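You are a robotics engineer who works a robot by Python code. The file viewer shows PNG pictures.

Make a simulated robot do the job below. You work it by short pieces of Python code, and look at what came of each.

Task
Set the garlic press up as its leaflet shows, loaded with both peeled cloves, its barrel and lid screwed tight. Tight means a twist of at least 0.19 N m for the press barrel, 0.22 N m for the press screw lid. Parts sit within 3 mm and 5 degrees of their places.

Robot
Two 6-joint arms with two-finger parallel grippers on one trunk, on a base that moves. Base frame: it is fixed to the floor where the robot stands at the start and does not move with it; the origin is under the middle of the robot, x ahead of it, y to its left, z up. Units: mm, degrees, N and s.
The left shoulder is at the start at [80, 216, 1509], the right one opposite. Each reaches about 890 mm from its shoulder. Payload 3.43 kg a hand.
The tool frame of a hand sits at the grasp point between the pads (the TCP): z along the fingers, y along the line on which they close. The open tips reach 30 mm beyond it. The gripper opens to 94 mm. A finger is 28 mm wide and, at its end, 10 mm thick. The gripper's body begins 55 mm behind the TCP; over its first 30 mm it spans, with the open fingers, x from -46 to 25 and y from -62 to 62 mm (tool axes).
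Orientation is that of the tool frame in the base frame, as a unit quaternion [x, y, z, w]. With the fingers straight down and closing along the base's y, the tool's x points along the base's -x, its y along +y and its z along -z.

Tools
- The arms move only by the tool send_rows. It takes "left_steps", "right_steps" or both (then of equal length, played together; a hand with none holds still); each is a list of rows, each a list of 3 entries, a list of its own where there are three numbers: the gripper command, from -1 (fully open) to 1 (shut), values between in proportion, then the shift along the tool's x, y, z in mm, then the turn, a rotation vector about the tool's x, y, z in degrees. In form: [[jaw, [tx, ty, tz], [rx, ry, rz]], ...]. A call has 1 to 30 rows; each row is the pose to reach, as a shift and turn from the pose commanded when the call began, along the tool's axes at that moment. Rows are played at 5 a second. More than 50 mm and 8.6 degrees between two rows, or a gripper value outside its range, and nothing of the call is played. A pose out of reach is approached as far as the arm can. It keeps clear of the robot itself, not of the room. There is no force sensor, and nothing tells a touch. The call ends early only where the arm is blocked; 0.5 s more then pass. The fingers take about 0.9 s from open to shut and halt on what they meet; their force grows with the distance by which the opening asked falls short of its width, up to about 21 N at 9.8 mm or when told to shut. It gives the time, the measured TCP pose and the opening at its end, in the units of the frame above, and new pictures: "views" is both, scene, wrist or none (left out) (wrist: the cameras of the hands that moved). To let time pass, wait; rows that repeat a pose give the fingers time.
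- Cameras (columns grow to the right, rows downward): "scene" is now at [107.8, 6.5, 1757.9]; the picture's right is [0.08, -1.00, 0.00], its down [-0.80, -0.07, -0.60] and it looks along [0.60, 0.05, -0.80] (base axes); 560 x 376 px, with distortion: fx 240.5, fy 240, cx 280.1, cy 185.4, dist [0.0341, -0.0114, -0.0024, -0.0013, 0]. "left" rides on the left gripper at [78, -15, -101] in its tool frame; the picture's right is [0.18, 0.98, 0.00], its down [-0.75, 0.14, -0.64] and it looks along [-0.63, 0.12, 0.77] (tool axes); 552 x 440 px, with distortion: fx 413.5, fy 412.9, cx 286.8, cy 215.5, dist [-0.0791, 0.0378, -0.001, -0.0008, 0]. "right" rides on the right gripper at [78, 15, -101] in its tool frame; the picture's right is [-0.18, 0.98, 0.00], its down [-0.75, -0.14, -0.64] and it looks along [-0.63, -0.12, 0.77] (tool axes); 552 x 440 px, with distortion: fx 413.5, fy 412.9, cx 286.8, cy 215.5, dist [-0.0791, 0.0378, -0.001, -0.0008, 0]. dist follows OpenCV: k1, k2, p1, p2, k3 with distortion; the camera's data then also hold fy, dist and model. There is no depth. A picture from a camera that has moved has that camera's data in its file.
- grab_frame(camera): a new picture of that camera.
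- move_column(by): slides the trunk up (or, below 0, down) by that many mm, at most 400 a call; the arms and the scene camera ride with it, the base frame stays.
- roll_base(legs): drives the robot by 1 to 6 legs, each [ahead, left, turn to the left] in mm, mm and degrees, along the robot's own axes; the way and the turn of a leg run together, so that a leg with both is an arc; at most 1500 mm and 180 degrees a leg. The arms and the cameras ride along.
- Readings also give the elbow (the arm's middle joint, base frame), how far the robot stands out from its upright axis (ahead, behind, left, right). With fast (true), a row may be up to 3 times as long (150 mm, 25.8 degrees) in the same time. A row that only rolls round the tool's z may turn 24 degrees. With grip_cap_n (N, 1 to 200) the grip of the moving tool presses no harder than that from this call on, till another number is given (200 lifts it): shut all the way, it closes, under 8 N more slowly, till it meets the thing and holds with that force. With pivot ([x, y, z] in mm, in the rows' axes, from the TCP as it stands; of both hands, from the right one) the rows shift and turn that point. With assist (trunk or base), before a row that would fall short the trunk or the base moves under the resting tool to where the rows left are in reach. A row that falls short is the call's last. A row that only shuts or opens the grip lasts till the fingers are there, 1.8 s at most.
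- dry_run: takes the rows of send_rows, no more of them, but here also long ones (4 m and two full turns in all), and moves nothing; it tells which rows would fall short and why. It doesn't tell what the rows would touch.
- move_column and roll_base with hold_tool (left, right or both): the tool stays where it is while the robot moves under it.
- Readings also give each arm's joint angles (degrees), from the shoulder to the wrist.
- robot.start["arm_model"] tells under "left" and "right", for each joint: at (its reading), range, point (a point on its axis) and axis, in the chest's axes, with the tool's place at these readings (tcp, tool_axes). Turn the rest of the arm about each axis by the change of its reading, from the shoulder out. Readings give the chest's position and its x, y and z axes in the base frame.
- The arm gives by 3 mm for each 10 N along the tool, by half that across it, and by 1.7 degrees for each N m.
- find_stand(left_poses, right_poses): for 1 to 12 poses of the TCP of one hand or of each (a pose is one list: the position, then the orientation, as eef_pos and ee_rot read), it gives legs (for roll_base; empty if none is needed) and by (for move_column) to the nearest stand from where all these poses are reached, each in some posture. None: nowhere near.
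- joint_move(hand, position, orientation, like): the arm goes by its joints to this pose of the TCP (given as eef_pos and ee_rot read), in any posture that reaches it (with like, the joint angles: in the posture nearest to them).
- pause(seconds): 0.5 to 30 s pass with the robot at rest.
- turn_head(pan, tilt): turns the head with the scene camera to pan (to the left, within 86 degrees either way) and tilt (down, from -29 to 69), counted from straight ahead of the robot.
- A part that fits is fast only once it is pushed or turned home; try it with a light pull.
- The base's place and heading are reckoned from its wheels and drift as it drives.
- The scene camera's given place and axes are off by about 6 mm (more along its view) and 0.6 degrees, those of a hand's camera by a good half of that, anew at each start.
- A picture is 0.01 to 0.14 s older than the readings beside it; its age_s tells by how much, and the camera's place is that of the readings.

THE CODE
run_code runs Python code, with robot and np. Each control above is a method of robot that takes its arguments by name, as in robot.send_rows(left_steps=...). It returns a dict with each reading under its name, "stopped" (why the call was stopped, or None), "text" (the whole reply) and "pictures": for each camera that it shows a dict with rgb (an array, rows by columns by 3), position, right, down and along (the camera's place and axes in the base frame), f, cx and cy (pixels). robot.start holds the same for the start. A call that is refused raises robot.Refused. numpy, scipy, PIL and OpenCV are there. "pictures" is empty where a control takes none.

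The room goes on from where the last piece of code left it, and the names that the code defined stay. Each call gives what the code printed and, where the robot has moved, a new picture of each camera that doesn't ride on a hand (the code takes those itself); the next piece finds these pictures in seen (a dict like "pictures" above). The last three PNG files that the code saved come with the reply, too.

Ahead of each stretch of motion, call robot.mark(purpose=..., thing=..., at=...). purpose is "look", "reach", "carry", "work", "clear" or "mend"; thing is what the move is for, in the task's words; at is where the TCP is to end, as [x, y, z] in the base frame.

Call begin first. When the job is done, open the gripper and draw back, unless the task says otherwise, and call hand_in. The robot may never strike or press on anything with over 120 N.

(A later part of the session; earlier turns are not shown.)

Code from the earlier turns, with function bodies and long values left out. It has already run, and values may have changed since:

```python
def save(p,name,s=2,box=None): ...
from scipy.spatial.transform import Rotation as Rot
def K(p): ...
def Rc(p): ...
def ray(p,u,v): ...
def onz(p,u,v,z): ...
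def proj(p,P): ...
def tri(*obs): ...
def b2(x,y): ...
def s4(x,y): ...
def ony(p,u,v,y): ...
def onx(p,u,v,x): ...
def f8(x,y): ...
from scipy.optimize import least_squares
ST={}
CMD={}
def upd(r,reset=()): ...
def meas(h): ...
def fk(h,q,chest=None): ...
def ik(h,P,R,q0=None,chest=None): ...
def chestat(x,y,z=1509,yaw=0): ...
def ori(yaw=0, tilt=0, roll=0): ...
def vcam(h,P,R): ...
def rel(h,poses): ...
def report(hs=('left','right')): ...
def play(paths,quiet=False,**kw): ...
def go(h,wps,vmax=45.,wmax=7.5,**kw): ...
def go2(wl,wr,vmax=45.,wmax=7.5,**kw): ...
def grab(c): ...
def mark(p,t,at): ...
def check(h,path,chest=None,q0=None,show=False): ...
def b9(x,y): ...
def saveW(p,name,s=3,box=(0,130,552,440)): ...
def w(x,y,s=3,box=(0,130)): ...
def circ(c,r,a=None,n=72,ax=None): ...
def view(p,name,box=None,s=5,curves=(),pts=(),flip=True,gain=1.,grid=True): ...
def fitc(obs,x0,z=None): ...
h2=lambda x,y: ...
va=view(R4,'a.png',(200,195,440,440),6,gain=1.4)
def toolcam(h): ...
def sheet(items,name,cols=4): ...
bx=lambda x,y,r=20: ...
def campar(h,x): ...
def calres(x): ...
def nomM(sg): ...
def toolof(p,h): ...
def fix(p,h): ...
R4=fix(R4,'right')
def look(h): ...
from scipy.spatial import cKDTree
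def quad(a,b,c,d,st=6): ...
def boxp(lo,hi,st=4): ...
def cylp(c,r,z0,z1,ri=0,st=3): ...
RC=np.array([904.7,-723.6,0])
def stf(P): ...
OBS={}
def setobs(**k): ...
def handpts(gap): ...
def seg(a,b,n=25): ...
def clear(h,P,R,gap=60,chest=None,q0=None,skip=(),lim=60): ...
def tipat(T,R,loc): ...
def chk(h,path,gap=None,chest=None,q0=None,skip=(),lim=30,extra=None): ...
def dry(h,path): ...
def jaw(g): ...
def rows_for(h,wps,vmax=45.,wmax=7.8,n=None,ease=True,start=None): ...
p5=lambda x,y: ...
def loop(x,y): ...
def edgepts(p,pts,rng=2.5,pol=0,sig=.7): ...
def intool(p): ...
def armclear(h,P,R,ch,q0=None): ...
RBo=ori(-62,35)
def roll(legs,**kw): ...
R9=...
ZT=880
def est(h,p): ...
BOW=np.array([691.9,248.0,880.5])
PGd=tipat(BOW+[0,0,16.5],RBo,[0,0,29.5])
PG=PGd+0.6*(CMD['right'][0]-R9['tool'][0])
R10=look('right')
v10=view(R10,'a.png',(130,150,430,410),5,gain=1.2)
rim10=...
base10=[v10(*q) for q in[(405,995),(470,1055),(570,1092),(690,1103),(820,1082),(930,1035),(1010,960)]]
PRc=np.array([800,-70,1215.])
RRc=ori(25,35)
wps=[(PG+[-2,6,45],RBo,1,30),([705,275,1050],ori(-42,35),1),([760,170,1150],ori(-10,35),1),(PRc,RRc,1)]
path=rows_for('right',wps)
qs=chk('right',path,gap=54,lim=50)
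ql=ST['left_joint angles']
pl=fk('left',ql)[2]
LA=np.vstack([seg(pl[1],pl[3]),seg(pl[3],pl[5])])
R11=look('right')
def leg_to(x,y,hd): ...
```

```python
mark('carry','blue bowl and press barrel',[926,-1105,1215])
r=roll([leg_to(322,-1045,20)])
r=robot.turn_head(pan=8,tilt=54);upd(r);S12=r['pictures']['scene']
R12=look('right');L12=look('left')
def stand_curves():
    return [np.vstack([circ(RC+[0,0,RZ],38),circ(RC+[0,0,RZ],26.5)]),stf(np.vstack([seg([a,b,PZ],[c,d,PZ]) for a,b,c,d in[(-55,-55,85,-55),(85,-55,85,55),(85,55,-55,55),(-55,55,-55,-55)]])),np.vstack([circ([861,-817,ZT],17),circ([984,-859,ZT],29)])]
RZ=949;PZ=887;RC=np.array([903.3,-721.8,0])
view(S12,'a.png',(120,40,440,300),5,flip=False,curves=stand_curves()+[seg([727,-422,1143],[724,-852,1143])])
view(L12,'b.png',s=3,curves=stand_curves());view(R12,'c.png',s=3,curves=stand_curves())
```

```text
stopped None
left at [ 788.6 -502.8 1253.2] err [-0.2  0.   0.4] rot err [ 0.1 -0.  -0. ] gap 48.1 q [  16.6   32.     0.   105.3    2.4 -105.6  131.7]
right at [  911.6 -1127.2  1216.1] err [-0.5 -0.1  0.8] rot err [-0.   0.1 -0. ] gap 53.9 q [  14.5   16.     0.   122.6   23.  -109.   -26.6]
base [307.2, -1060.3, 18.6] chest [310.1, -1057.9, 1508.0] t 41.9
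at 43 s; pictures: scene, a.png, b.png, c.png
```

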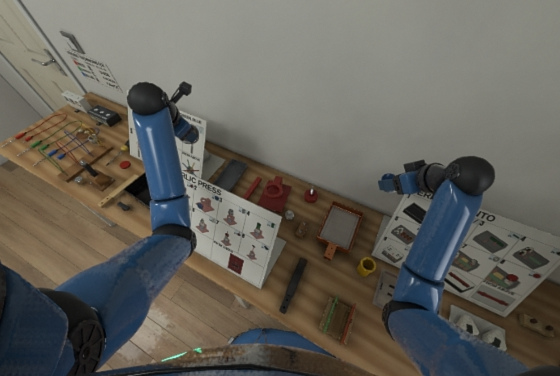

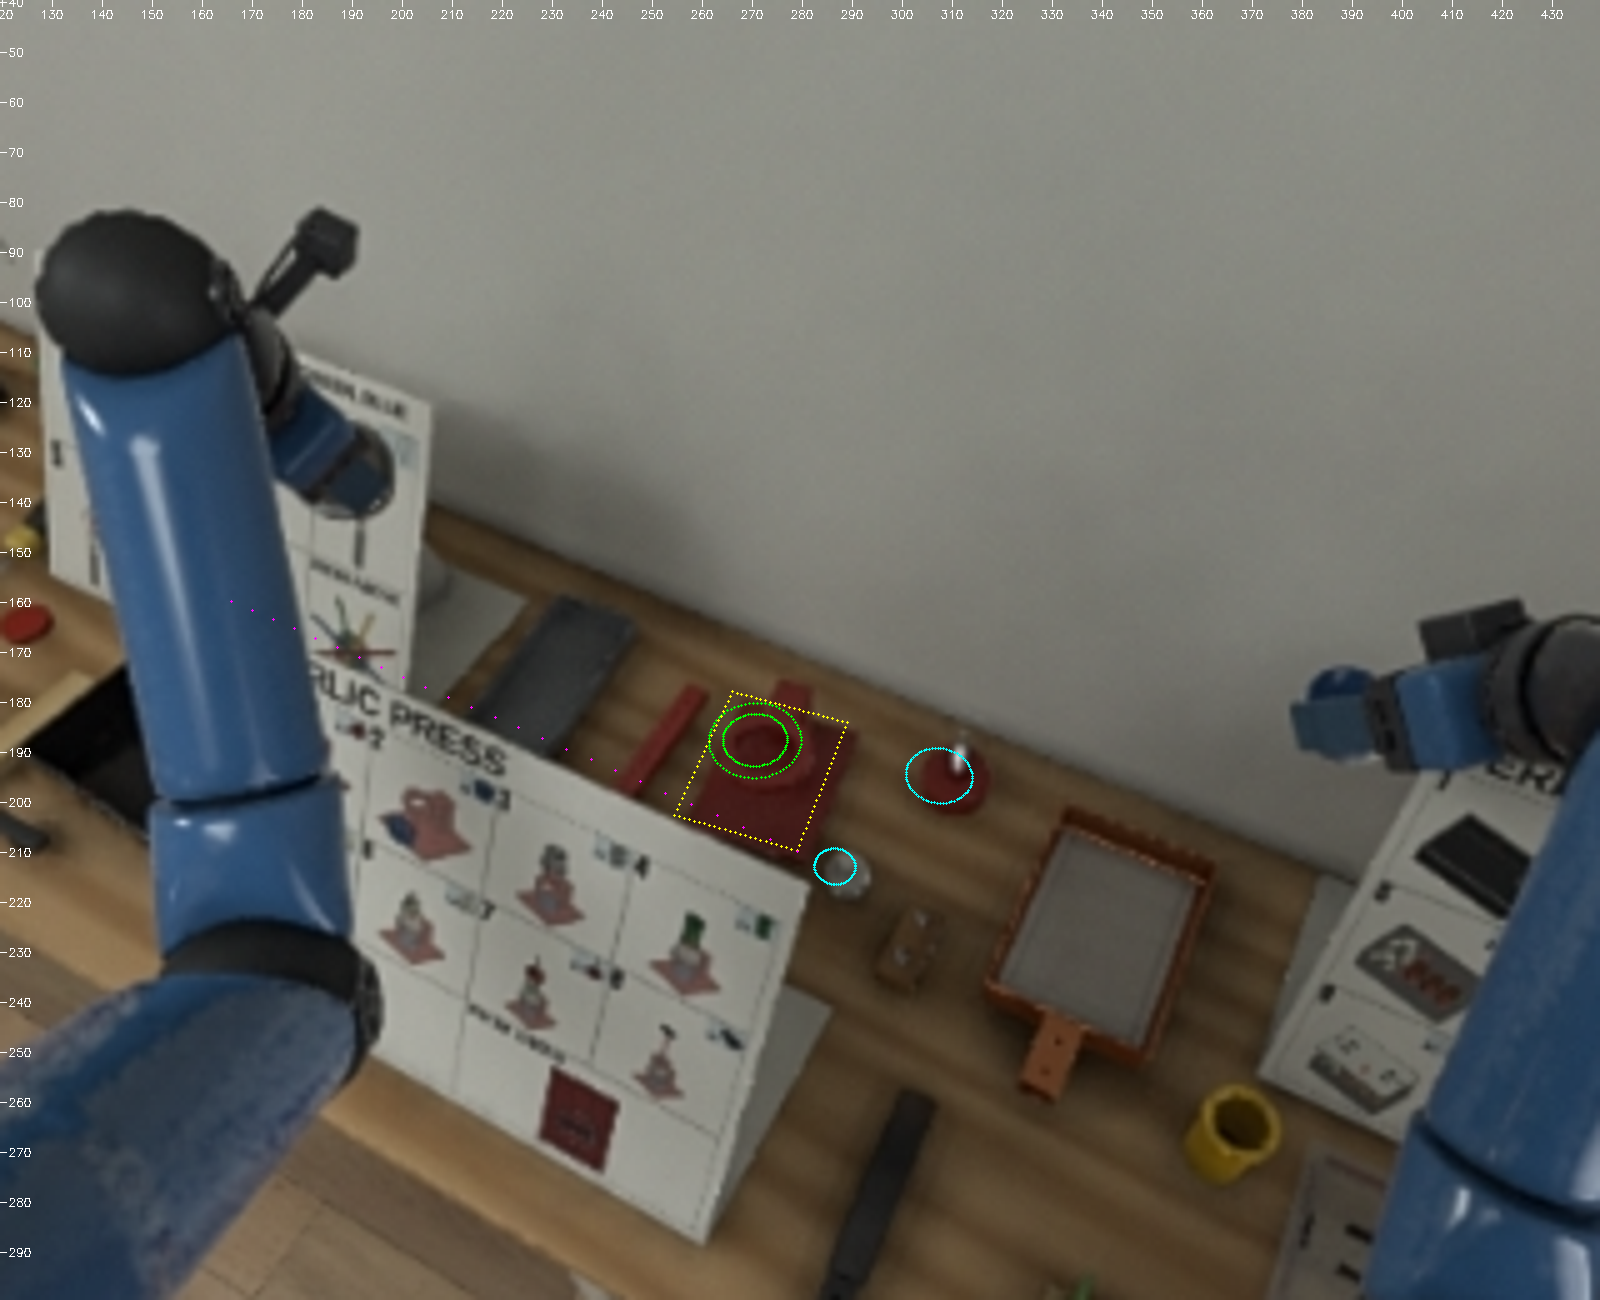

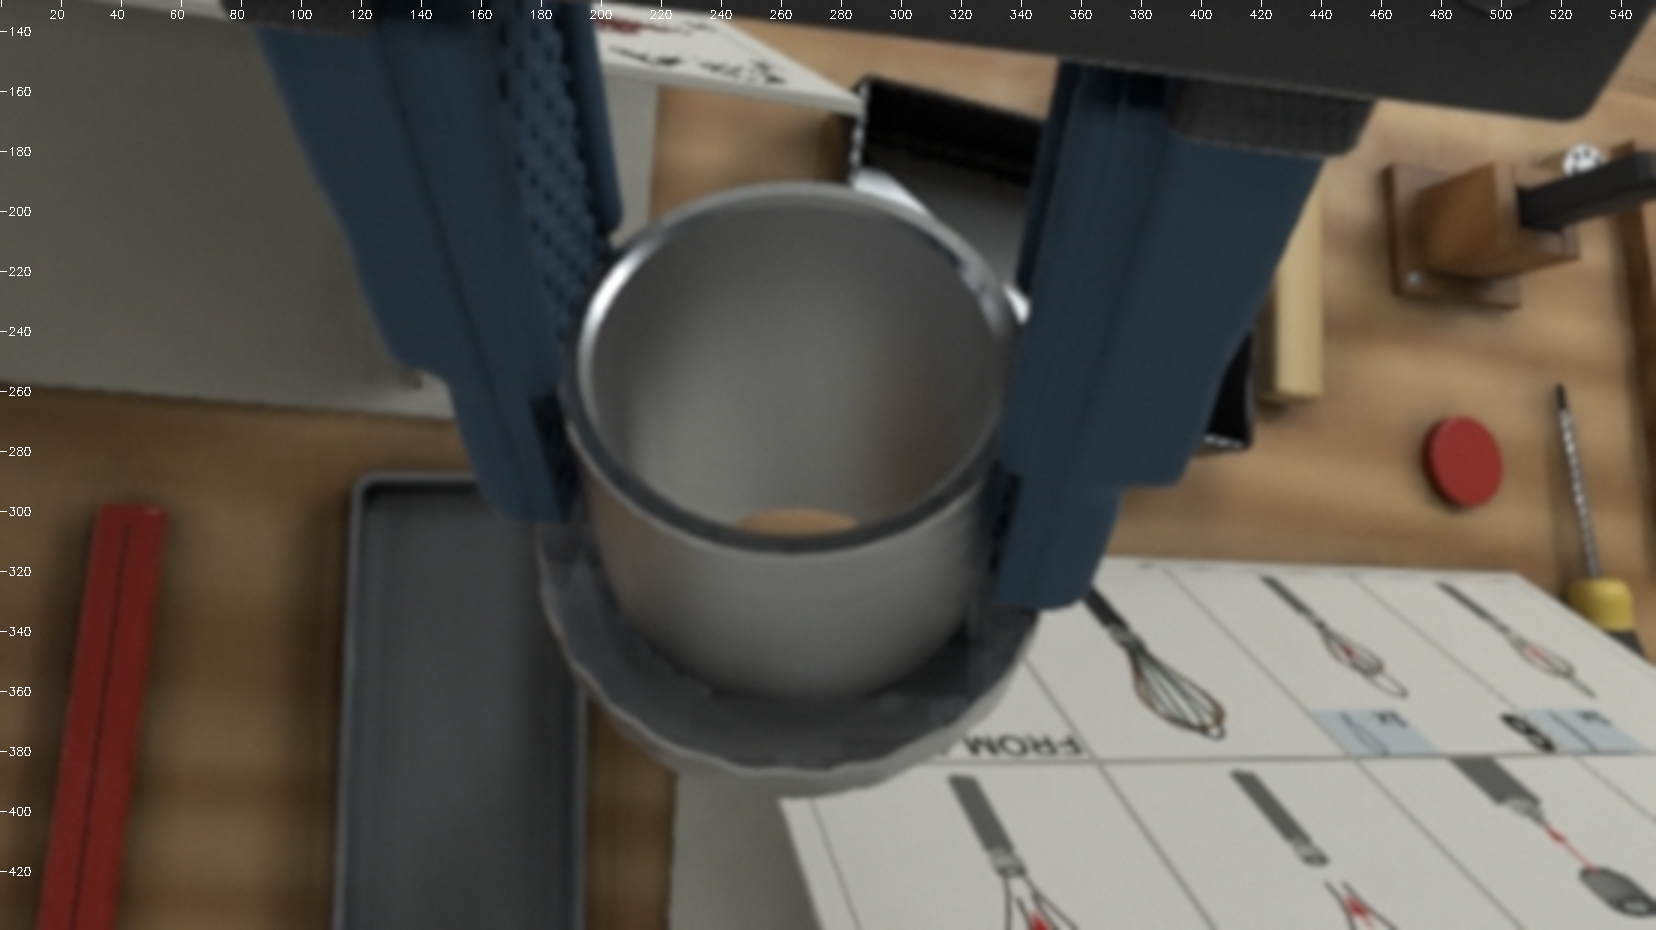

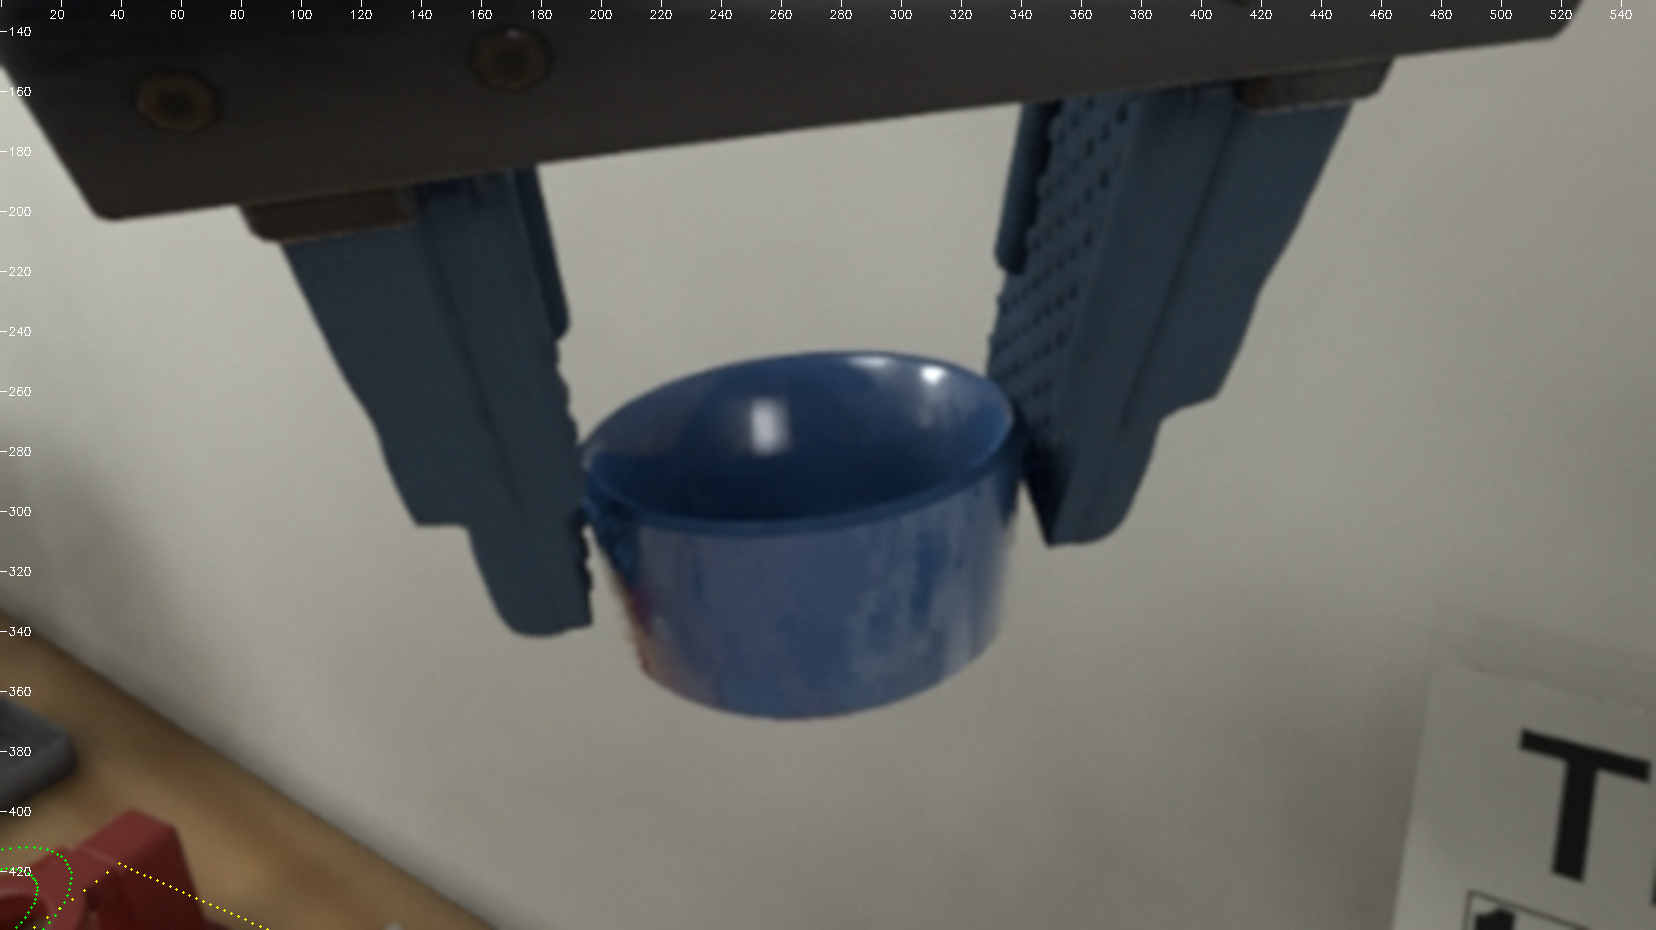

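```python
s12=lambda x,y:(120+(x+.5)/5-.5,40+(y+.5)/5-.5)
B_=onz(S12,*s12(706,1244),880);print('leaf BR',B_,'TR',onz(S12,*s12(810,885),1143),ony(S12,*s12(810,885),B_[1]),'foot',onz(S12,*s12(832,1012),880),'top mid',onz(S12,*s12(400,692),1143))
print('lid',onz(S12,*s12(952,782),890),'piston',onz(S12,*s12(843,876),890),'ring',onz(S12,*s12(767,746),949),'plate corner',onz(S12,*s12(856,730),887))
B2=onz(S12,*s12(1259,1072),880);print('bento',B2,ony(S12,*s12(1430,775),B2[1]),'yellow',onz(S12,*s12(1240,1120),945),'block',[onz(S12,*s12(*q),898) for q in[(905,897),(948,912),(915,990),(875,975)]])
print('col by R12',[onz(R12,*w(*q),949) for q in[(133,810),(177,828)]],'L12 foot',onz(L12,*w(452,420),881),'leaf top L12',onz(L12,*w(863,100),1143),'bar',onz(L12,*w(132,506),890))
print('old col',[onz(R4,*va(*q),949) for q in[(262,650),(380,540),(492,618),(372,730)]])
```

```text
leaf BR [ 555.1 -866.7  880. ] TR [ 707. -869. 1143.] [ 711.9 -866.7 1133.1] foot [ 744.5 -870.9  880. ] top mid [ 715.  -571.5 1143. ]
lid [ 975.8 -873.8  890. ] piston [ 850.4 -829.4  890. ] ring [ 901.9 -734.   949. ] plate corner [ 991.  -775.4  887. ]
bento [  844.7 -1174.8   880. ] [  950.6 -1174.8  1135.9] yellow [  773.6 -1159.7   945. ] block [array([ 851.3, -883.8,  898. ]), array([ 854.3, -919.7,  898. ]), array([ 781.8, -922.6,  898. ]), array([ 779.3, -890.3,  898. ])]
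col by R12 [array([ 970.9, -719.9,  949. ]), array([ 974.8, -747.8,  949. ])] L12 foot [ 761.8 -525.4  881. ] leaf top L12 [ 720.2 -454.1 1143. ] bar [ 798.9 -633.7  890. ]
old col [array([ 972.2, -697.8,  949. ]), array([ 976.3, -726. ,  949. ]), array([ 952.9, -729.6,  949. ]), array([ 949.6, -701.5,  949. ])]
at 43 s; pictures: none, as the robot has not moved
```

```python
BASEOBS={n:T.data.copy() for n,T in OBS.items()}
BASEOBS['bento']=quad([850,-1165,875],[845,-1600,875],[985,-1600,1141],[990,-1165,1141],8);BASEOBS['yellow']=cylp([777,-1150],25,875,940)
def shiftmap(d):
    for n,v in BASEOBS.items(): OBS[n]=cKDTree(v+np.array(d,float))
shiftmap([-3,-22,5]);RC=np.array([902,-743.8,0])
Pt,Rt=R10['tool'];BOWH=Rt.inv().apply(np.array([691.7,246.6,880.5])-Pt);print('bowl foot in tool',BOWH)
HELD={'left':None,'right':Rt.inv().apply(np.vstack([circ([691.7,246.6,880.5],24.2,n=40),circ([691.7,246.6,906],27.5,n=40)])-Pt)}
def heldclear(h,path,lim=40):
    o={}
    for P,R,j in path:
        X=R.apply(HELD[h])+P
        for n,T in OBS.items():
            d=T.query(X,distance_upper_bound=lim)[0].min()
            if d<lim:o[n]=min(o.get(n,99),round(d))
    print('held',o)
Rb=ori(58,35)
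def dirv(a): return np.array([np.cos(np.radians(a)),np.sin(np.radians(a)),0])
Pend=tipat(RC-dirv(35)*18+[0,0,888],Rb,BOWH);Ppre=tipat(RC-dirv(45)*88+[0,0,945],Rb,BOWH)
print(Pend,clear('right',Pend,Rb,54,lim=45))
path=rows_for('right',[([880,-990,1110],ori(45,35),1),(Ppre+[5,-25,35],ori(56,35),1,35),(Ppre,Rb,1,25)])
chk('right',path,gap=54,lim=50);heldclear('right',path);dry('right',path)
print(proj(vcam('right',Ppre,Rb),[RC+[0,0,949],RC+[0,0,887]]))
```

```text
bowl foot in tool [ 9.6  0.  43.5]
[ 878.2 -768.6  929.2] (array([-26.6,  31.4,   0. ,  42.9,  11.1, -40.5, -18.9]), 0.0, [(1, 'fing-ring'), (9, 'fing-plate'), (17, 'fing-table'), (26, 'fore-leaf'), (29, 'fing-col'), (33, 'cam-block'), (34, 'body-ring')])
right 12 rows; ik 0 qmin [ -26.3    7.7    0.    79.9    8.  -105.5  -25.9] qmax [ 11.6  14.5   0.  121.3  21.  -60.4 -13.5] [(22, 'neck-leaf'), (23, 'fore-leaf'), (39, 'fing-piston'), (40, 'body-leaf'), (40, 'fing-ring')]
held {'ring': 24, 'piston': 31}
every row is in reach
[[271.6 192.6]
 [262.4 100.1]]
at 43 s; pictures: scene
```

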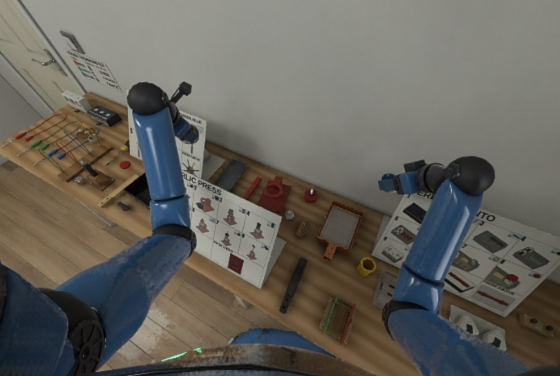

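```python
Rb=ori(66,35)
Pend=tipat(RC-dirv(35)*21+[0,0,888],Rb,BOWH);print(Pend,clear('right',Pend,Rb,54,lim=45))
fl=lambda uv:(np.array([551,439])-uv).round().tolist()
for P,R in[([900,-930,1100],ori(50,35)),([895,-900,1080],ori(55,35)),([900,-950,1090],ori(48,35)),([890,-880,1090],ori(60,35))]:
    print(P,clear('right',P,R,54,lim=45),fl(proj(vcam('right',np.array(P,float),R),[RC+[0,0,949],RC+[0,0,887],stf([-55,-55,887]),stf([60,0,949])])))
Ppre=tipat(RC-dirv(52)*85+[0,0,935],Rb,BOWH);print(Ppre,clear('right',Ppre,Rb,54,lim=45));heldclear('right',[(Ppre,Rb,1)])
```

```text
[ 877.9 -771.5  929.2] (array([-24.7,  32.2,   0. ,  41.5,  19. , -42.5, -33.1]), 0.0, [(1, 'fing-ring'), (9, 'fing-plate'), (17, 'fing-table'), (27, 'cam-block'), (28, 'fing-col'), (35, 'body-ring'), (39, 'fore-leaf'), (44, 'cam-piston')])
[900, -930, 1100] (array([-11.4,  14.5,   0. , 100.7,  11.4, -81.9, -18.1]), 0.0, []) [[99.0, 402.0], [117.0, 468.0], [100.0, 572.0], [159.0, 359.0]]
[895, -900, 1080] (array([-13.9,  15.8,   0. ,  95. ,  12.9, -78.2, -21.4]), 0.0, []) [[138.0, 382.0], [155.0, 451.0], [137.0, 558.0], [201.0, 341.0]]
[900, -950, 1090] (array([ -9.6,  12.3,   0. , 101.8,  11.3, -80.9, -18.2]), 0.0, []) [[75.0, 386.0], [94.0, 452.0], [75.0, 547.0], [135.0, 345.0]]
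[890, -880, 1090] (array([-15.2,  17.9,   0. ,  93.8,  14.9, -79.9, -24.6]), 0.0, []) [[178.0, 395.0], [192.0, 464.0], [174.0, 577.0], [240.0, 354.0]]
[ 842.7 -826.4  976.2] (array([-22.7,  16.4,   0. ,  75.5,  15.9, -60.3, -28.6]), 0.0, [(29, 'fing-piston'), (33, 'fing-ring')])
held {'ring': 21, 'piston': 20}
at 43 s; pictures: none, as the robot has not moved
```

```python
P1=np.array([892,-935,1075.]);R1_=ori(52,35)
path=rows_for('right',[(P1,R1_,1)]);chk('right',path,gap=54,lim=50);heldclear('right',path)
mark('carry','blue bowl',Pend);play({'right':path});R13=look('right')
RZ=949;PZ=887
v13=view(R13,'a.png',(0,280,260,440),6,gain=1.4,curves=stand_curves()[:2])
```

```text
right 7 rows; ik 0 qmin [ -10.9   11.1    0.    99.2   12.9 -106.2  -26.5] qmax [ 12.1  15.    0.  121.   21.7 -78.7 -21.2] []
held {}
right at [ 890.5 -935.  1076.7] err [-1.5  0.   1.7] rot err [ 0.  -0.2 -0.1] gap 53.9 q [-11.3  11.7   0.   99.9  12.5 -78.7 -20.7]
base [307.2, -1060.4, 18.6] chest [308.3, -1057.4, 1508.1] t 45.4
at 45 s; pictures: scene, a.png
```

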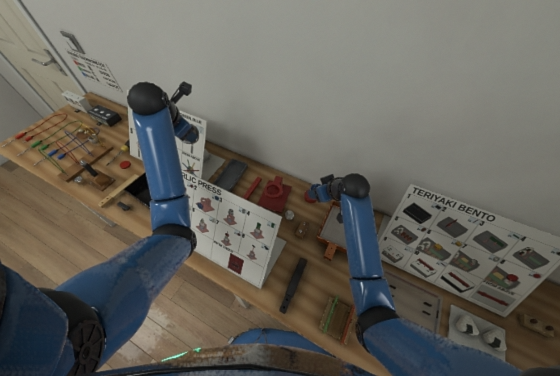

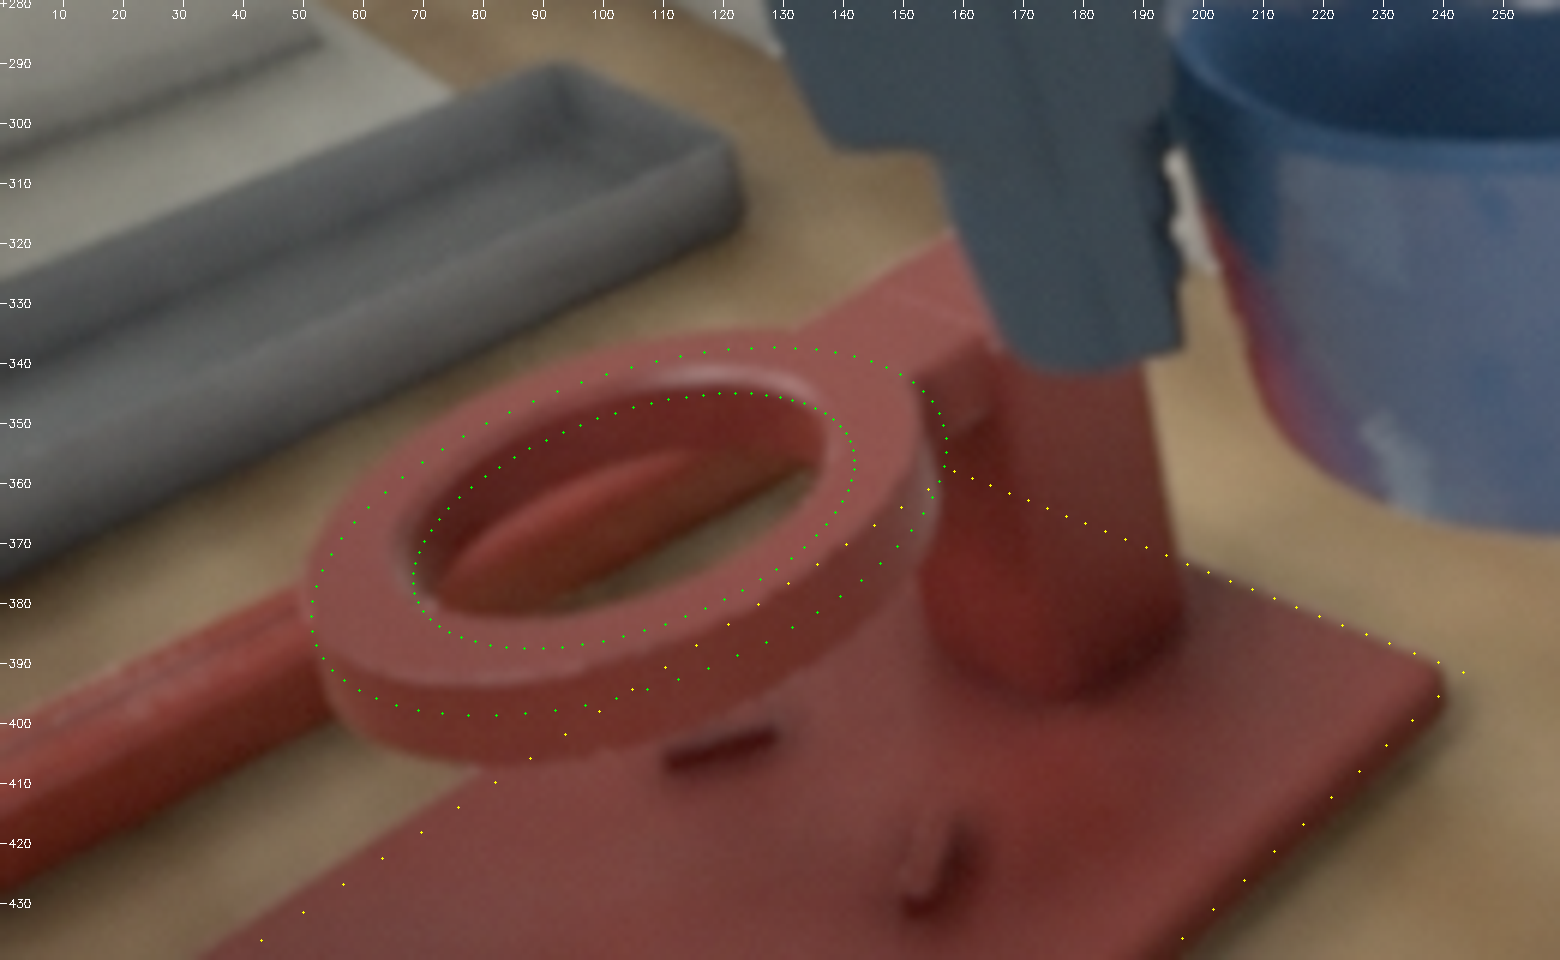

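```python
def d2curve(p,C,Q):
    uv=proj(p,C);A=uv[:-1];B=uv[1:];out=[]
    for q in np.array(Q):
        AB=B-A;t=np.clip(((q-A)*AB).sum(1)/((AB**2).sum(1)+1e-12),0,1);D=q-(A+t[:,None]*AB);i=np.argmin((D**2).sum(1))
        out.append(np.sign(AB[i,0]*D[i,1]-AB[i,1]*D[i,0])*np.linalg.norm(D[i]))
    return out
AA=np.linspace(0,360,181)
def smodel(m,g):
    Ro,Ri,rz,th,pz,a0,a1,bw,c0,c1,cw=m;T=lambda P:Rot.from_euler('z',g[2],degrees=True).apply(P)+[g[0],g[1],0]
    return dict(out=T(circ([0,0,rz],Ro,AA)),inn=T(circ([0,0,rz],Ri,AA)),low=T(circ([0,0,rz-th],Ro,AA)),
     left=T(seg([a0,bw,pz],[a1,bw,pz],6)),right=T(seg([a0,-bw,pz],[a1,-bw,pz],6)),front=T(seg([a0,-bw,pz],[a0,bw,pz],6)),back=T(seg([a1,-bw,pz],[a1,bw,pz],6)),
     cback=T(seg([c1,-cw,rz],[c1,cw,rz],3)),cfront=T(seg([c0,-cw,rz],[c0,cw,rz],3)),cleft=T(seg([c0,cw,rz],[c1,cw,rz],3)),cright=T(seg([c0,-cw,rz],[c1,-cw,rz],3)),
     eFR=T(seg([c0,-cw,pz],[c0,-cw,rz],3)),eBR=T(seg([c1,-cw,pz],[c1,-cw,rz],3)),eBL=T(seg([c1,cw,pz],[c1,cw,rz],3)),
     bFR=T(seg([c0,-cw,pz],[c1,-cw,pz],3)),bL=T(seg([c0,cw,pz],[c1,cw,pz],3)))
SO=[(R4,0,'out',[va(*q) for q in[(428,880),(450,970),(530,1050),(690,1097),(830,1060),(910,980),(933,900),(900,770),(800,680),(670,645)]]),
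    (R4,0,'inn',[va(*q) for q in[(497,850),(520,930),(600,1002),(700,1027),(800,993),(830,780),(750,716),(670,697),(560,735)]]),
    (R4,0,'left',[va(*q) for q in[(72,965),(300,1160)]]),(R4,0,'back',[va(*q) for q in[(75,955),(255,778),(468,574)]]),(R4,0,'right',[va(*q) for q in[(478,574),(580,648),(945,900),(1095,1007)]]),(R4,0,'front',[va(*q) for q in[(1095,1018),(940,1245),(815,1410)]]),
    (R4,0,'cback',[va(*q) for q in[(265,647),(377,542)]]),(R4,0,'cright',[va(*q) for q in[(385,542),(455,588)]]),(R4,0,'cfront',[va(*q) for q in[(375,728),(485,622)]]),(R4,0,'eBL',[va(*q) for q in[(262,665),(267,770)]]),
    (R13,1,'out',[v13(*q) for q in[(298,590),(330,525),(400,468),(500,405),(620,352),(740,328),(915,430),(880,505),(780,580),(650,645),(520,682),(400,683),(320,650)]]),
    (R13,1,'inn',[v13(*q) for q in[(392,555),(440,485),(540,415),(660,370),(750,365),(815,390),(430,612),(520,622),(640,592),(760,522)]]),
    (R13,1,'low',[v13(*q) for q in[(345,730),(420,762),(520,768),(640,742),(760,692),(870,612)]]),
    (R13,1,'left',[v13(*q) for q in[(205,952),(480,775)]]),(R13,1,'back',[v13(*q) for q in[(1195,562),(1430,660)]]),(R13,1,'right',[v13(*q) for q in[(1425,680),(1110,945)]]),
    (R13,1,'eBR',[v13(*q) for q in[(1145,380),(1183,590)]]),(R13,1,'cfront',[v13(*q) for q in[(885,290),(965,323)]]),(R13,1,'cleft',[v13(*q) for q in[(945,236),(885,275)]])]
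def sfit(SO,m0,gs,fixm=None):
    def f(x):
        m=x[:11] if fixm is None else fixm;G=x[11:].reshape(-1,3);Ms=[smodel(m,g) for g in G]
        return np.concatenate([d2curve(p,Ms[g][n],Q) for p,g,n,Q in SO]+[(x[:11]-m0)*.01])
    s=least_squares(f,np.r_[m0,np.ravel(gs)],loss='soft_l1',f_scale=.7,x_scale=1.);print('rms',np.round(np.std(s.fun),2));return s.x[:11],s.x[11:].reshape(-1,3)
SM,SG=sfit(SO,np.array([38,27,949,12,887,-55,85,55,48,72,14.]),[[903,-722,8],[902,-744,8]]);print(SM,SG)
def instand(P,g): return Rot.from_euler('z',-g[2],degrees=True).apply(np.array(P)-[g[0],g[1],0])
for dz in(2,4,6):print('stops',dz,[instand(onz(R13,*v13(*q),SM[4]+dz),SG[1])[:2] for q in[(665,752),(778,726),(912,895),(955,818)]],[instand(onz(R4,*va(*q),SM[4]+dz),SG[0])[:2] for q in[(615,865),(708,870),(470,1025),(497,1105)]])
print('stop feet',[instand(onz(R13,*v13(*q),SM[4]),SG[1])[:2] for q in[(668,775),(778,745),(905,918),(935,920)]])
view(R13,'a.png',(0,280,260,440),6,gain=1.4,curves=[v if len(v)>20 else seg(v[0],v[-1],30) for v in smodel(SM,SG[1]).values()])
```

```text
rms 0.76
[ 37.2  26.9 951.5  11.1 889.6 -54.9  83.6  53.4  48.6  71.7  14.6] [[ 902.2 -721.2    8.2]
 [ 901.4 -740.8    6. ]]
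stops 2 [array([10.6, 29. ]), array([23. , 19.2]), array([ 12.1, -25.3]), array([ 24.5, -18.8])] [array([ 23.6, -21.2]), array([ 10.8, -31. ]), array([23.7, 18.1]), array([11.5, 25.8])]
stops 4 [array([ 9.4, 26.3]), array([21.7, 16.6]), array([ 10.8, -27.5]), array([ 23.2, -21. ])] [array([ 23.1, -20.3]), array([ 10.3, -30. ]), array([23.2, 18.8]), array([11. , 26.6])]
stops 6 [array([ 8.2, 23.7]), array([20.4, 14.1]), array([  9.6, -29.7]), array([ 21.8, -23.2])] [array([ 22.5, -19.3]), array([  9.8, -29. ]), array([22.6, 19.6]), array([10.5, 27.3])]
stop feet [array([ 9.2, 26.8]), array([21.8, 18.2]), array([ 10.2, -25.7]), array([ 12.1, -29.4])]
at 45 s; pictures: a.png
```

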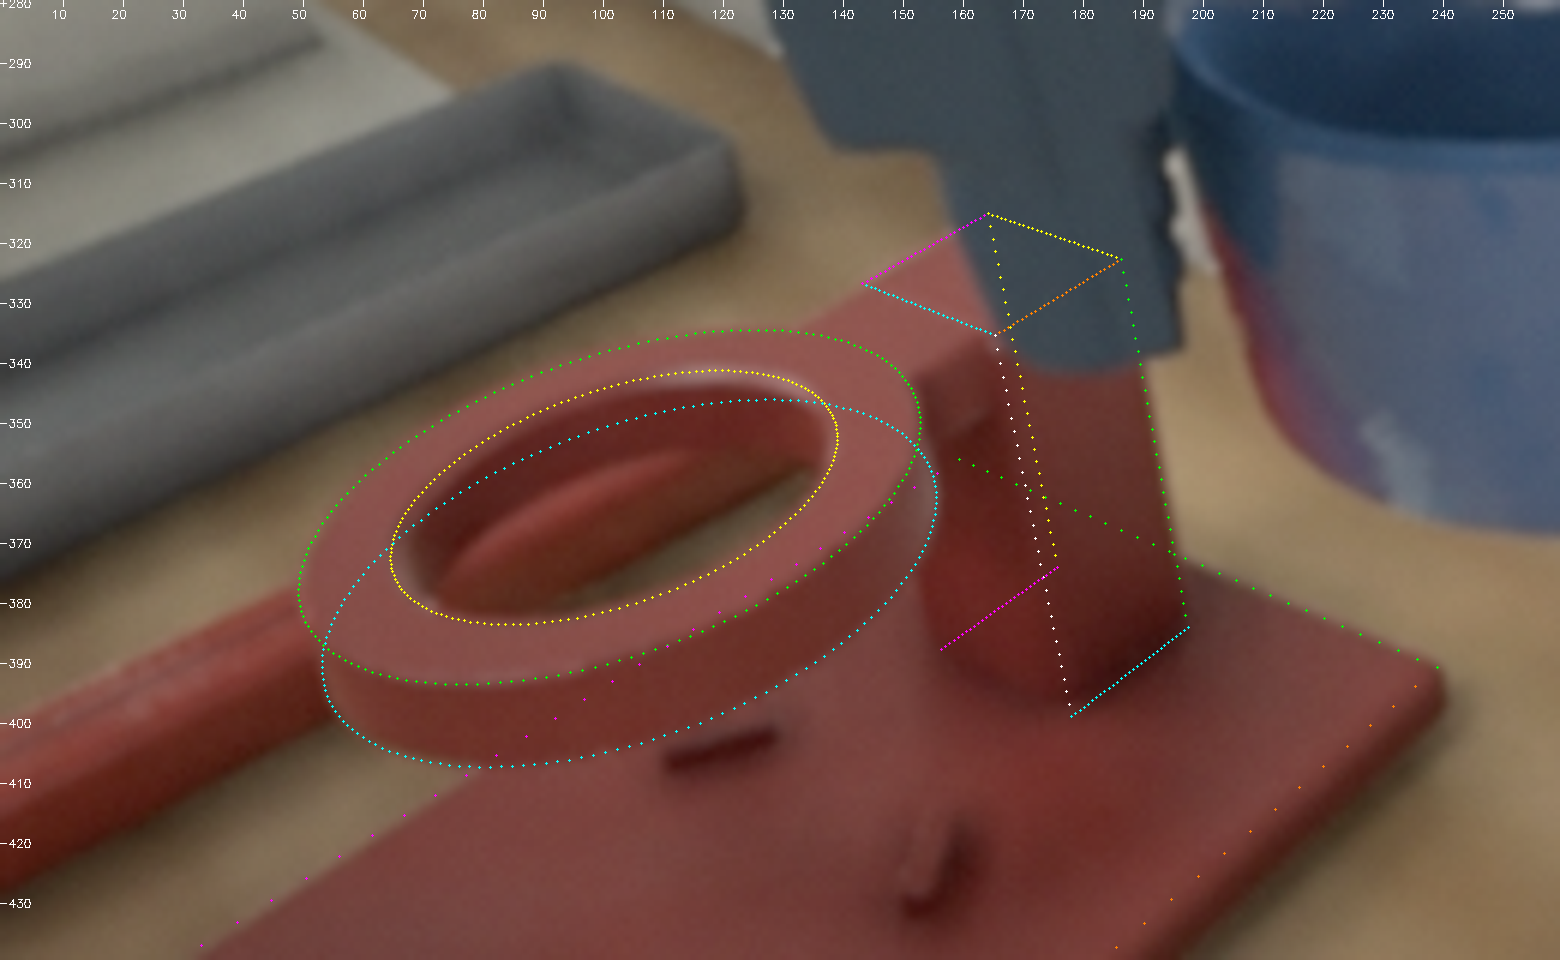

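```python
G=SG[1].copy();RC=np.array([G[0],G[1],0]);SY=G[2];RZ=SM[2];PZ=SM[4]
PIS0=instand(fitc([(R4,[va(*q) for q in[(1090,890),(1110,945),(1160,983),(1210,993),(1260,975)]])],[870,-800,15,881],881)[0][[0,1,3]],SG[0])
LID0=instand(fitc([(R4,[va(*q) for q in[(705,400),(745,452),(800,482),(860,490),(920,475),(965,435)]])],[1000,-850,25,881],881)[0][[0,1,3]],SG[0]);print(PIS0,LID0,stf(PIS0),stf(LID0))
# keep the map in the stand's own frame from now on
MAP={n:instand(v+[0,0,5],SG[0]) for n,v in BASEOBS.items() if n not in('loops','thermo','cup','basket')}
MAP['ring']=cylp([0,0],37.3,940,951.5,25.5,2);MAP['col']=np.vstack([boxp([48,-14.6,889],[72,14.6,951.5]),boxp([36,-13,940],[48,13,951.5])]);MAP['plate']=boxp([-55,-54,881],[84,54,889.6],2)
MAP['piston']=np.vstack([cylp(PIS0,17.8,881,898),cylp(PIS0,7,898,916)]);MAP['lid']=np.vstack([cylp(LID0,29,881,911),cylp(LID0,5,911,966)])
MAP['bento']=instand(BASEOBS['bento']+[-3,-22,5],G);MAP['yellow']=instand(BASEOBS['yellow']+[-3,-22,5],G);MAP['wall']=instand(BASEOBS['wall'],SG[0])
def placemap():
    OBS.clear()
    for n,v in MAP.items(): OBS[n]=cKDTree(stf(v))
placemap()
Rb=ori(66,35)
def bowlat(d,dl,z,R=None): return tipat(RC-dirv(SY+dl)*d+[0,0,z],R or Rb,BOWH)
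wps=[(bowlat(100,55,985),ori(63,35),1,35),(bowlat(76,44,945),Rb,1,25),(bowlat(72,42,912),Rb,1,16)]
path=rows_for('right',wps);chk('right',path,gap=54,lim=45);heldclear('right',path)
p2=rows_for('right',[(bowlat(55,41,899),Rb,1,10),(bowlat(32,42,890),Rb,1,10)],start=path[-1][:2]);chk('right',p2,gap=54,lim=45);heldclear('right',p2)
```

```text
[-55.2 -86.4 881. ] [  60.2 -146.6  881. ] [ 855.5 -832.5  881. ] [ 976.6 -880.4  881. ]
right 9 rows; ik 0 qmin [-24.   12.    0.   66.7  12.3 -77.5 -29. ] qmax [-13.3  19.5   0.   98.2  16.2 -54.6 -20.7] [(17, 'fing-piston'), (20, 'fing-ring'), (36, 'fing-plate'), (41, 'fing-table')]
held {'ring': 8, 'piston': 7, 'plate': 22}
right 6 rows; ik 0 qmin [-24.4  20.3   0.   46.7  16.3 -53.5 -32.4] qmax [-24.1  29.5   0.   64.8  18.4 -44.9 -29.3] [(3, 'fing-ring'), (9, 'fing-plate'), (18, 'fing-piston'), (19, 'fing-table'), (25, 'cam-block'), (37, 'fing-col'), (44, 'body-ring')]
held {'ring': 7, 'plate': 0, 'piston': 7}
at 45 s; pictures: none, as the robot has not moved
```

```python
wps=[(bowlat(102,55,985),ori(63,35),1,35),(bowlat(80,44,942),Rb,1,25),(bowlat(77,42,922),Rb,1,16)]
path=rows_for('right',wps);chk('right',path,gap=54,lim=45);heldclear('right',path)
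play({'right':path});R14=look('right');print(R14['tool'][0])
def scur(g=None): return [v if len(v)>20 else seg(v[0],v[-1],30) for v in smodel(SM,G if g is None else g).values()]
v14=view(R14,'a.png',(110,150,430,440),5,gain=1.4,curves=scur())
```

```text
right 8 rows; ik 0 qmin [-23.9  12.1   0.   70.4  12.3 -77.5 -28.3] qmax [-13.3  18.2   0.   98.2  15.8 -56.9 -20.8] [(19, 'fing-piston'), (24, 'fing-ring')]
held {'ring': 12, 'piston': 7, 'plate': 32}
right at [ 842.  -814.6  963.5] err [-1.  -1.   0.3] rot err [-0.  -0.2  0.1] gap 53.9 q [-24.3  17.9   0.   71.1  15.5 -57.1 -27.9]
base [307.2, -1060.4, 18.6] chest [308.5, -1056.9, 1508.1] t 47.5
[ 841.7 -813.7  963.2]
at 47 s; pictures: scene, a.png
```

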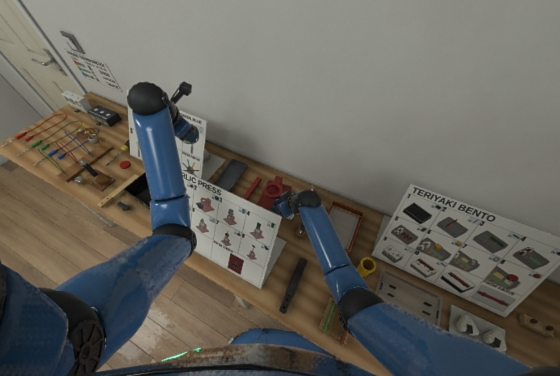

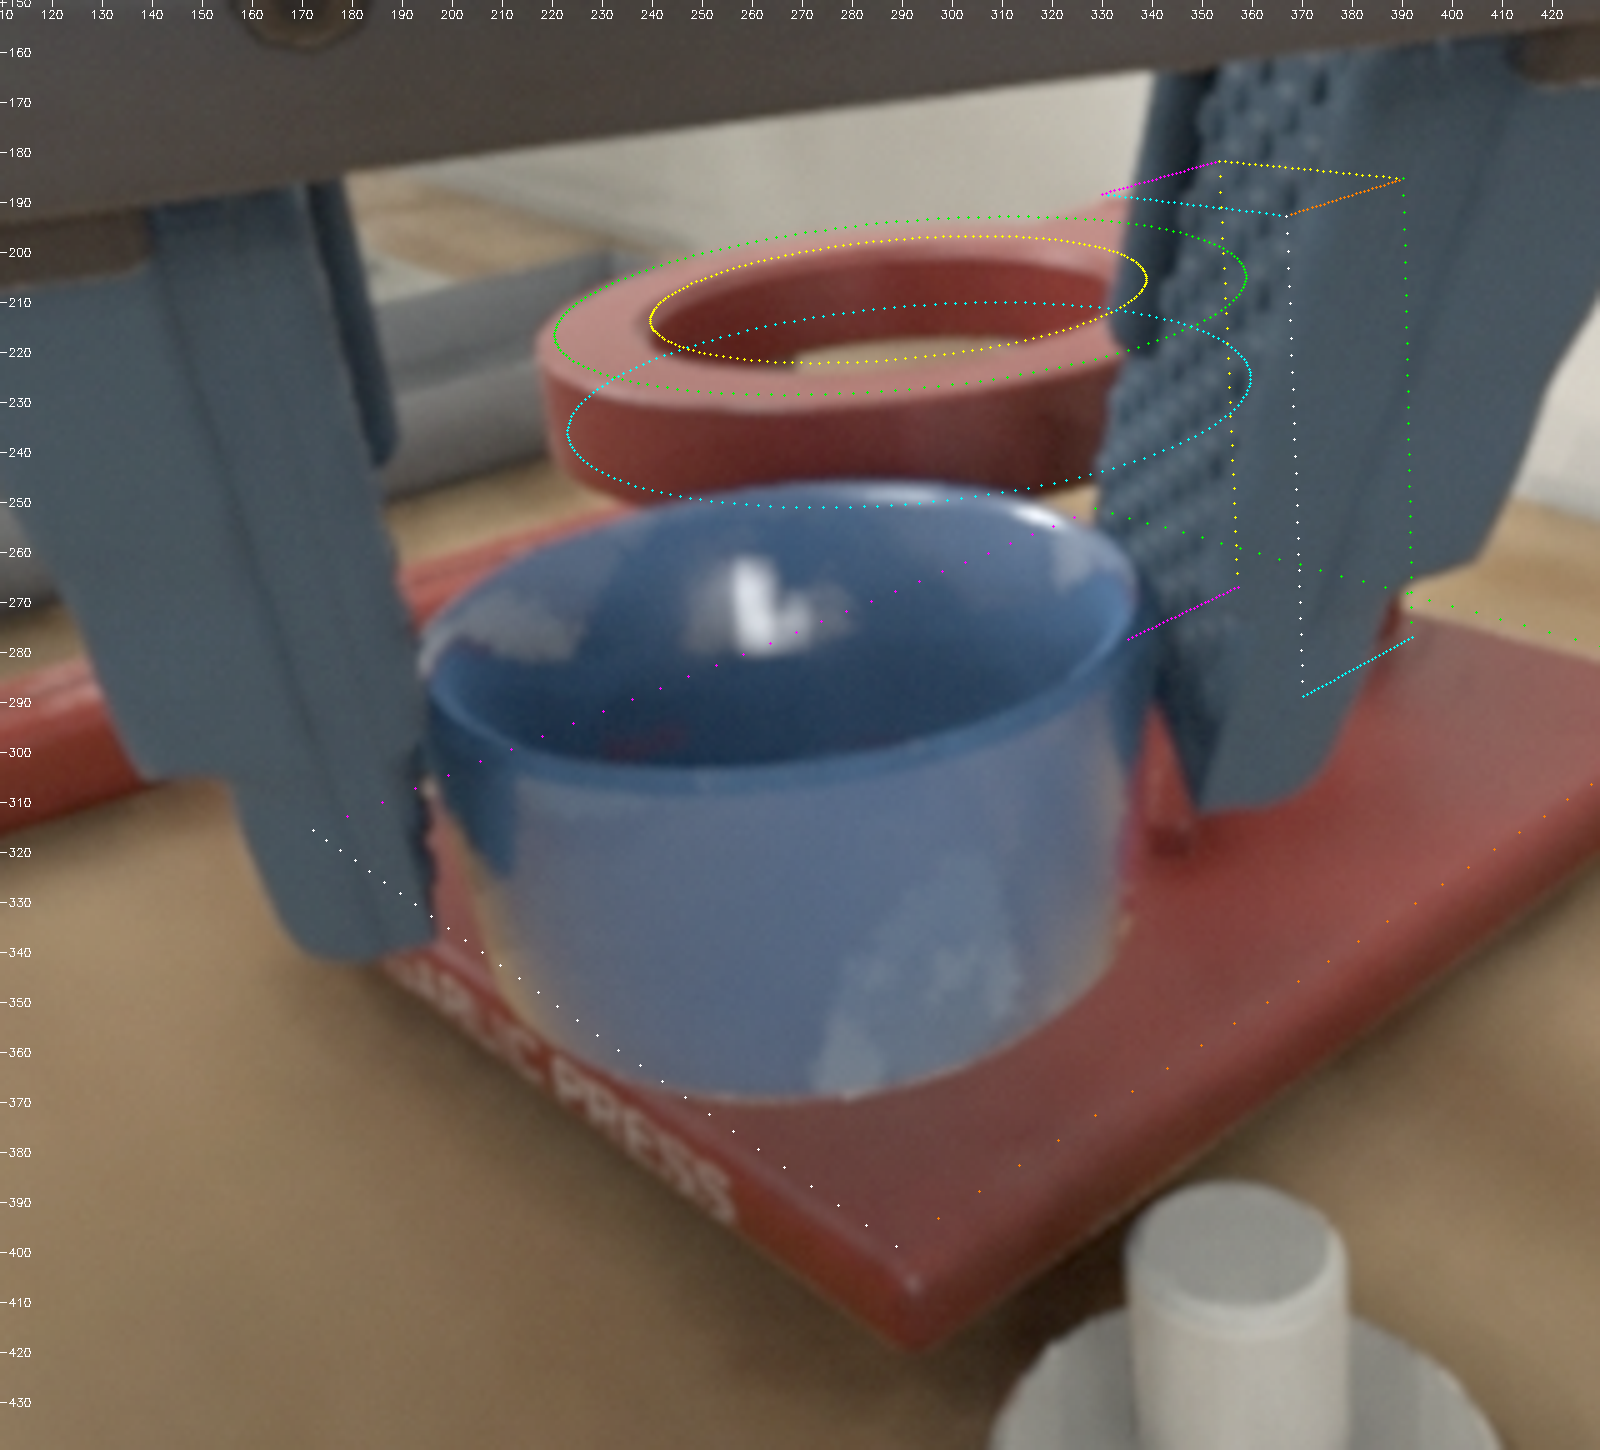

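```python
SO+=[(R14,1,'out',[v14(*q) for q in[(535,348),(560,308),(650,268),(780,240),(920,222),(1030,214),(560,382),(650,404),(780,410),(920,397),(1050,373)]]),
 (R14,1,'inn',[v14(*q) for q in[(632,322),(670,354),(780,371),(900,367),(1020,350)]]),(R14,1,'low',[v14(*q) for q in[(560,472),(620,502),(1075,488)]]),
 (R14,1,'front',[v14(*q) for q in[(440,955),(670,1110),(880,1265)]]),(R14,1,'right',[v14(*q) for q in[(935,1275),(1250,1040),(1590,800)]]),(R14,1,'back',[v14(*q) for q in[(1420,612),(1595,661)]])]
SM,SG=sfit(SO,SM,SG);print(SM,SG)
G=SG[1].copy();RC=np.array([G[0],G[1],0]);SY=G[2];RZ=SM[2];PZ=SM[4]
print('plate foot corner',[instand(onz(R14,*v14(917,1352),z),G) for z in(878,880,882)])
kn=[v14(*q) for q in[(1127,1245),(1160,1198),(1230,1181),(1300,1195),(1343,1245),(1315,1305),(1240,1325),(1160,1303)]]
for z in(912,915,918):print(fitc([(R14,kn)],[855,-832,7,z],z))
view(R14,'a.png',(110,150,430,440),4,gain=1.4,curves=scur())
```

```text
rms 0.99
[ 37.8  27.1 949.7  11.6 885.1 -55.5  85.8  55.2  49.   72.8  14.3] [[ 902.9 -722.     7.8]
 [ 902.2 -737.1    7. ]]
plate foot corner [array([-55.9, -55.9, 878. ]), array([-57.4, -57.7, 880. ]), array([-58.8, -59.4, 882. ])]
(array([ 854.5, -837.6,    6.9,  912. ]), 0.08)
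(array([ 852. , -840.3,    6.7,  915. ]), 0.08)
(array([ 849.5, -842.9,    6.5,  918. ]), 0.08)
at 47 s; pictures: a.png
```

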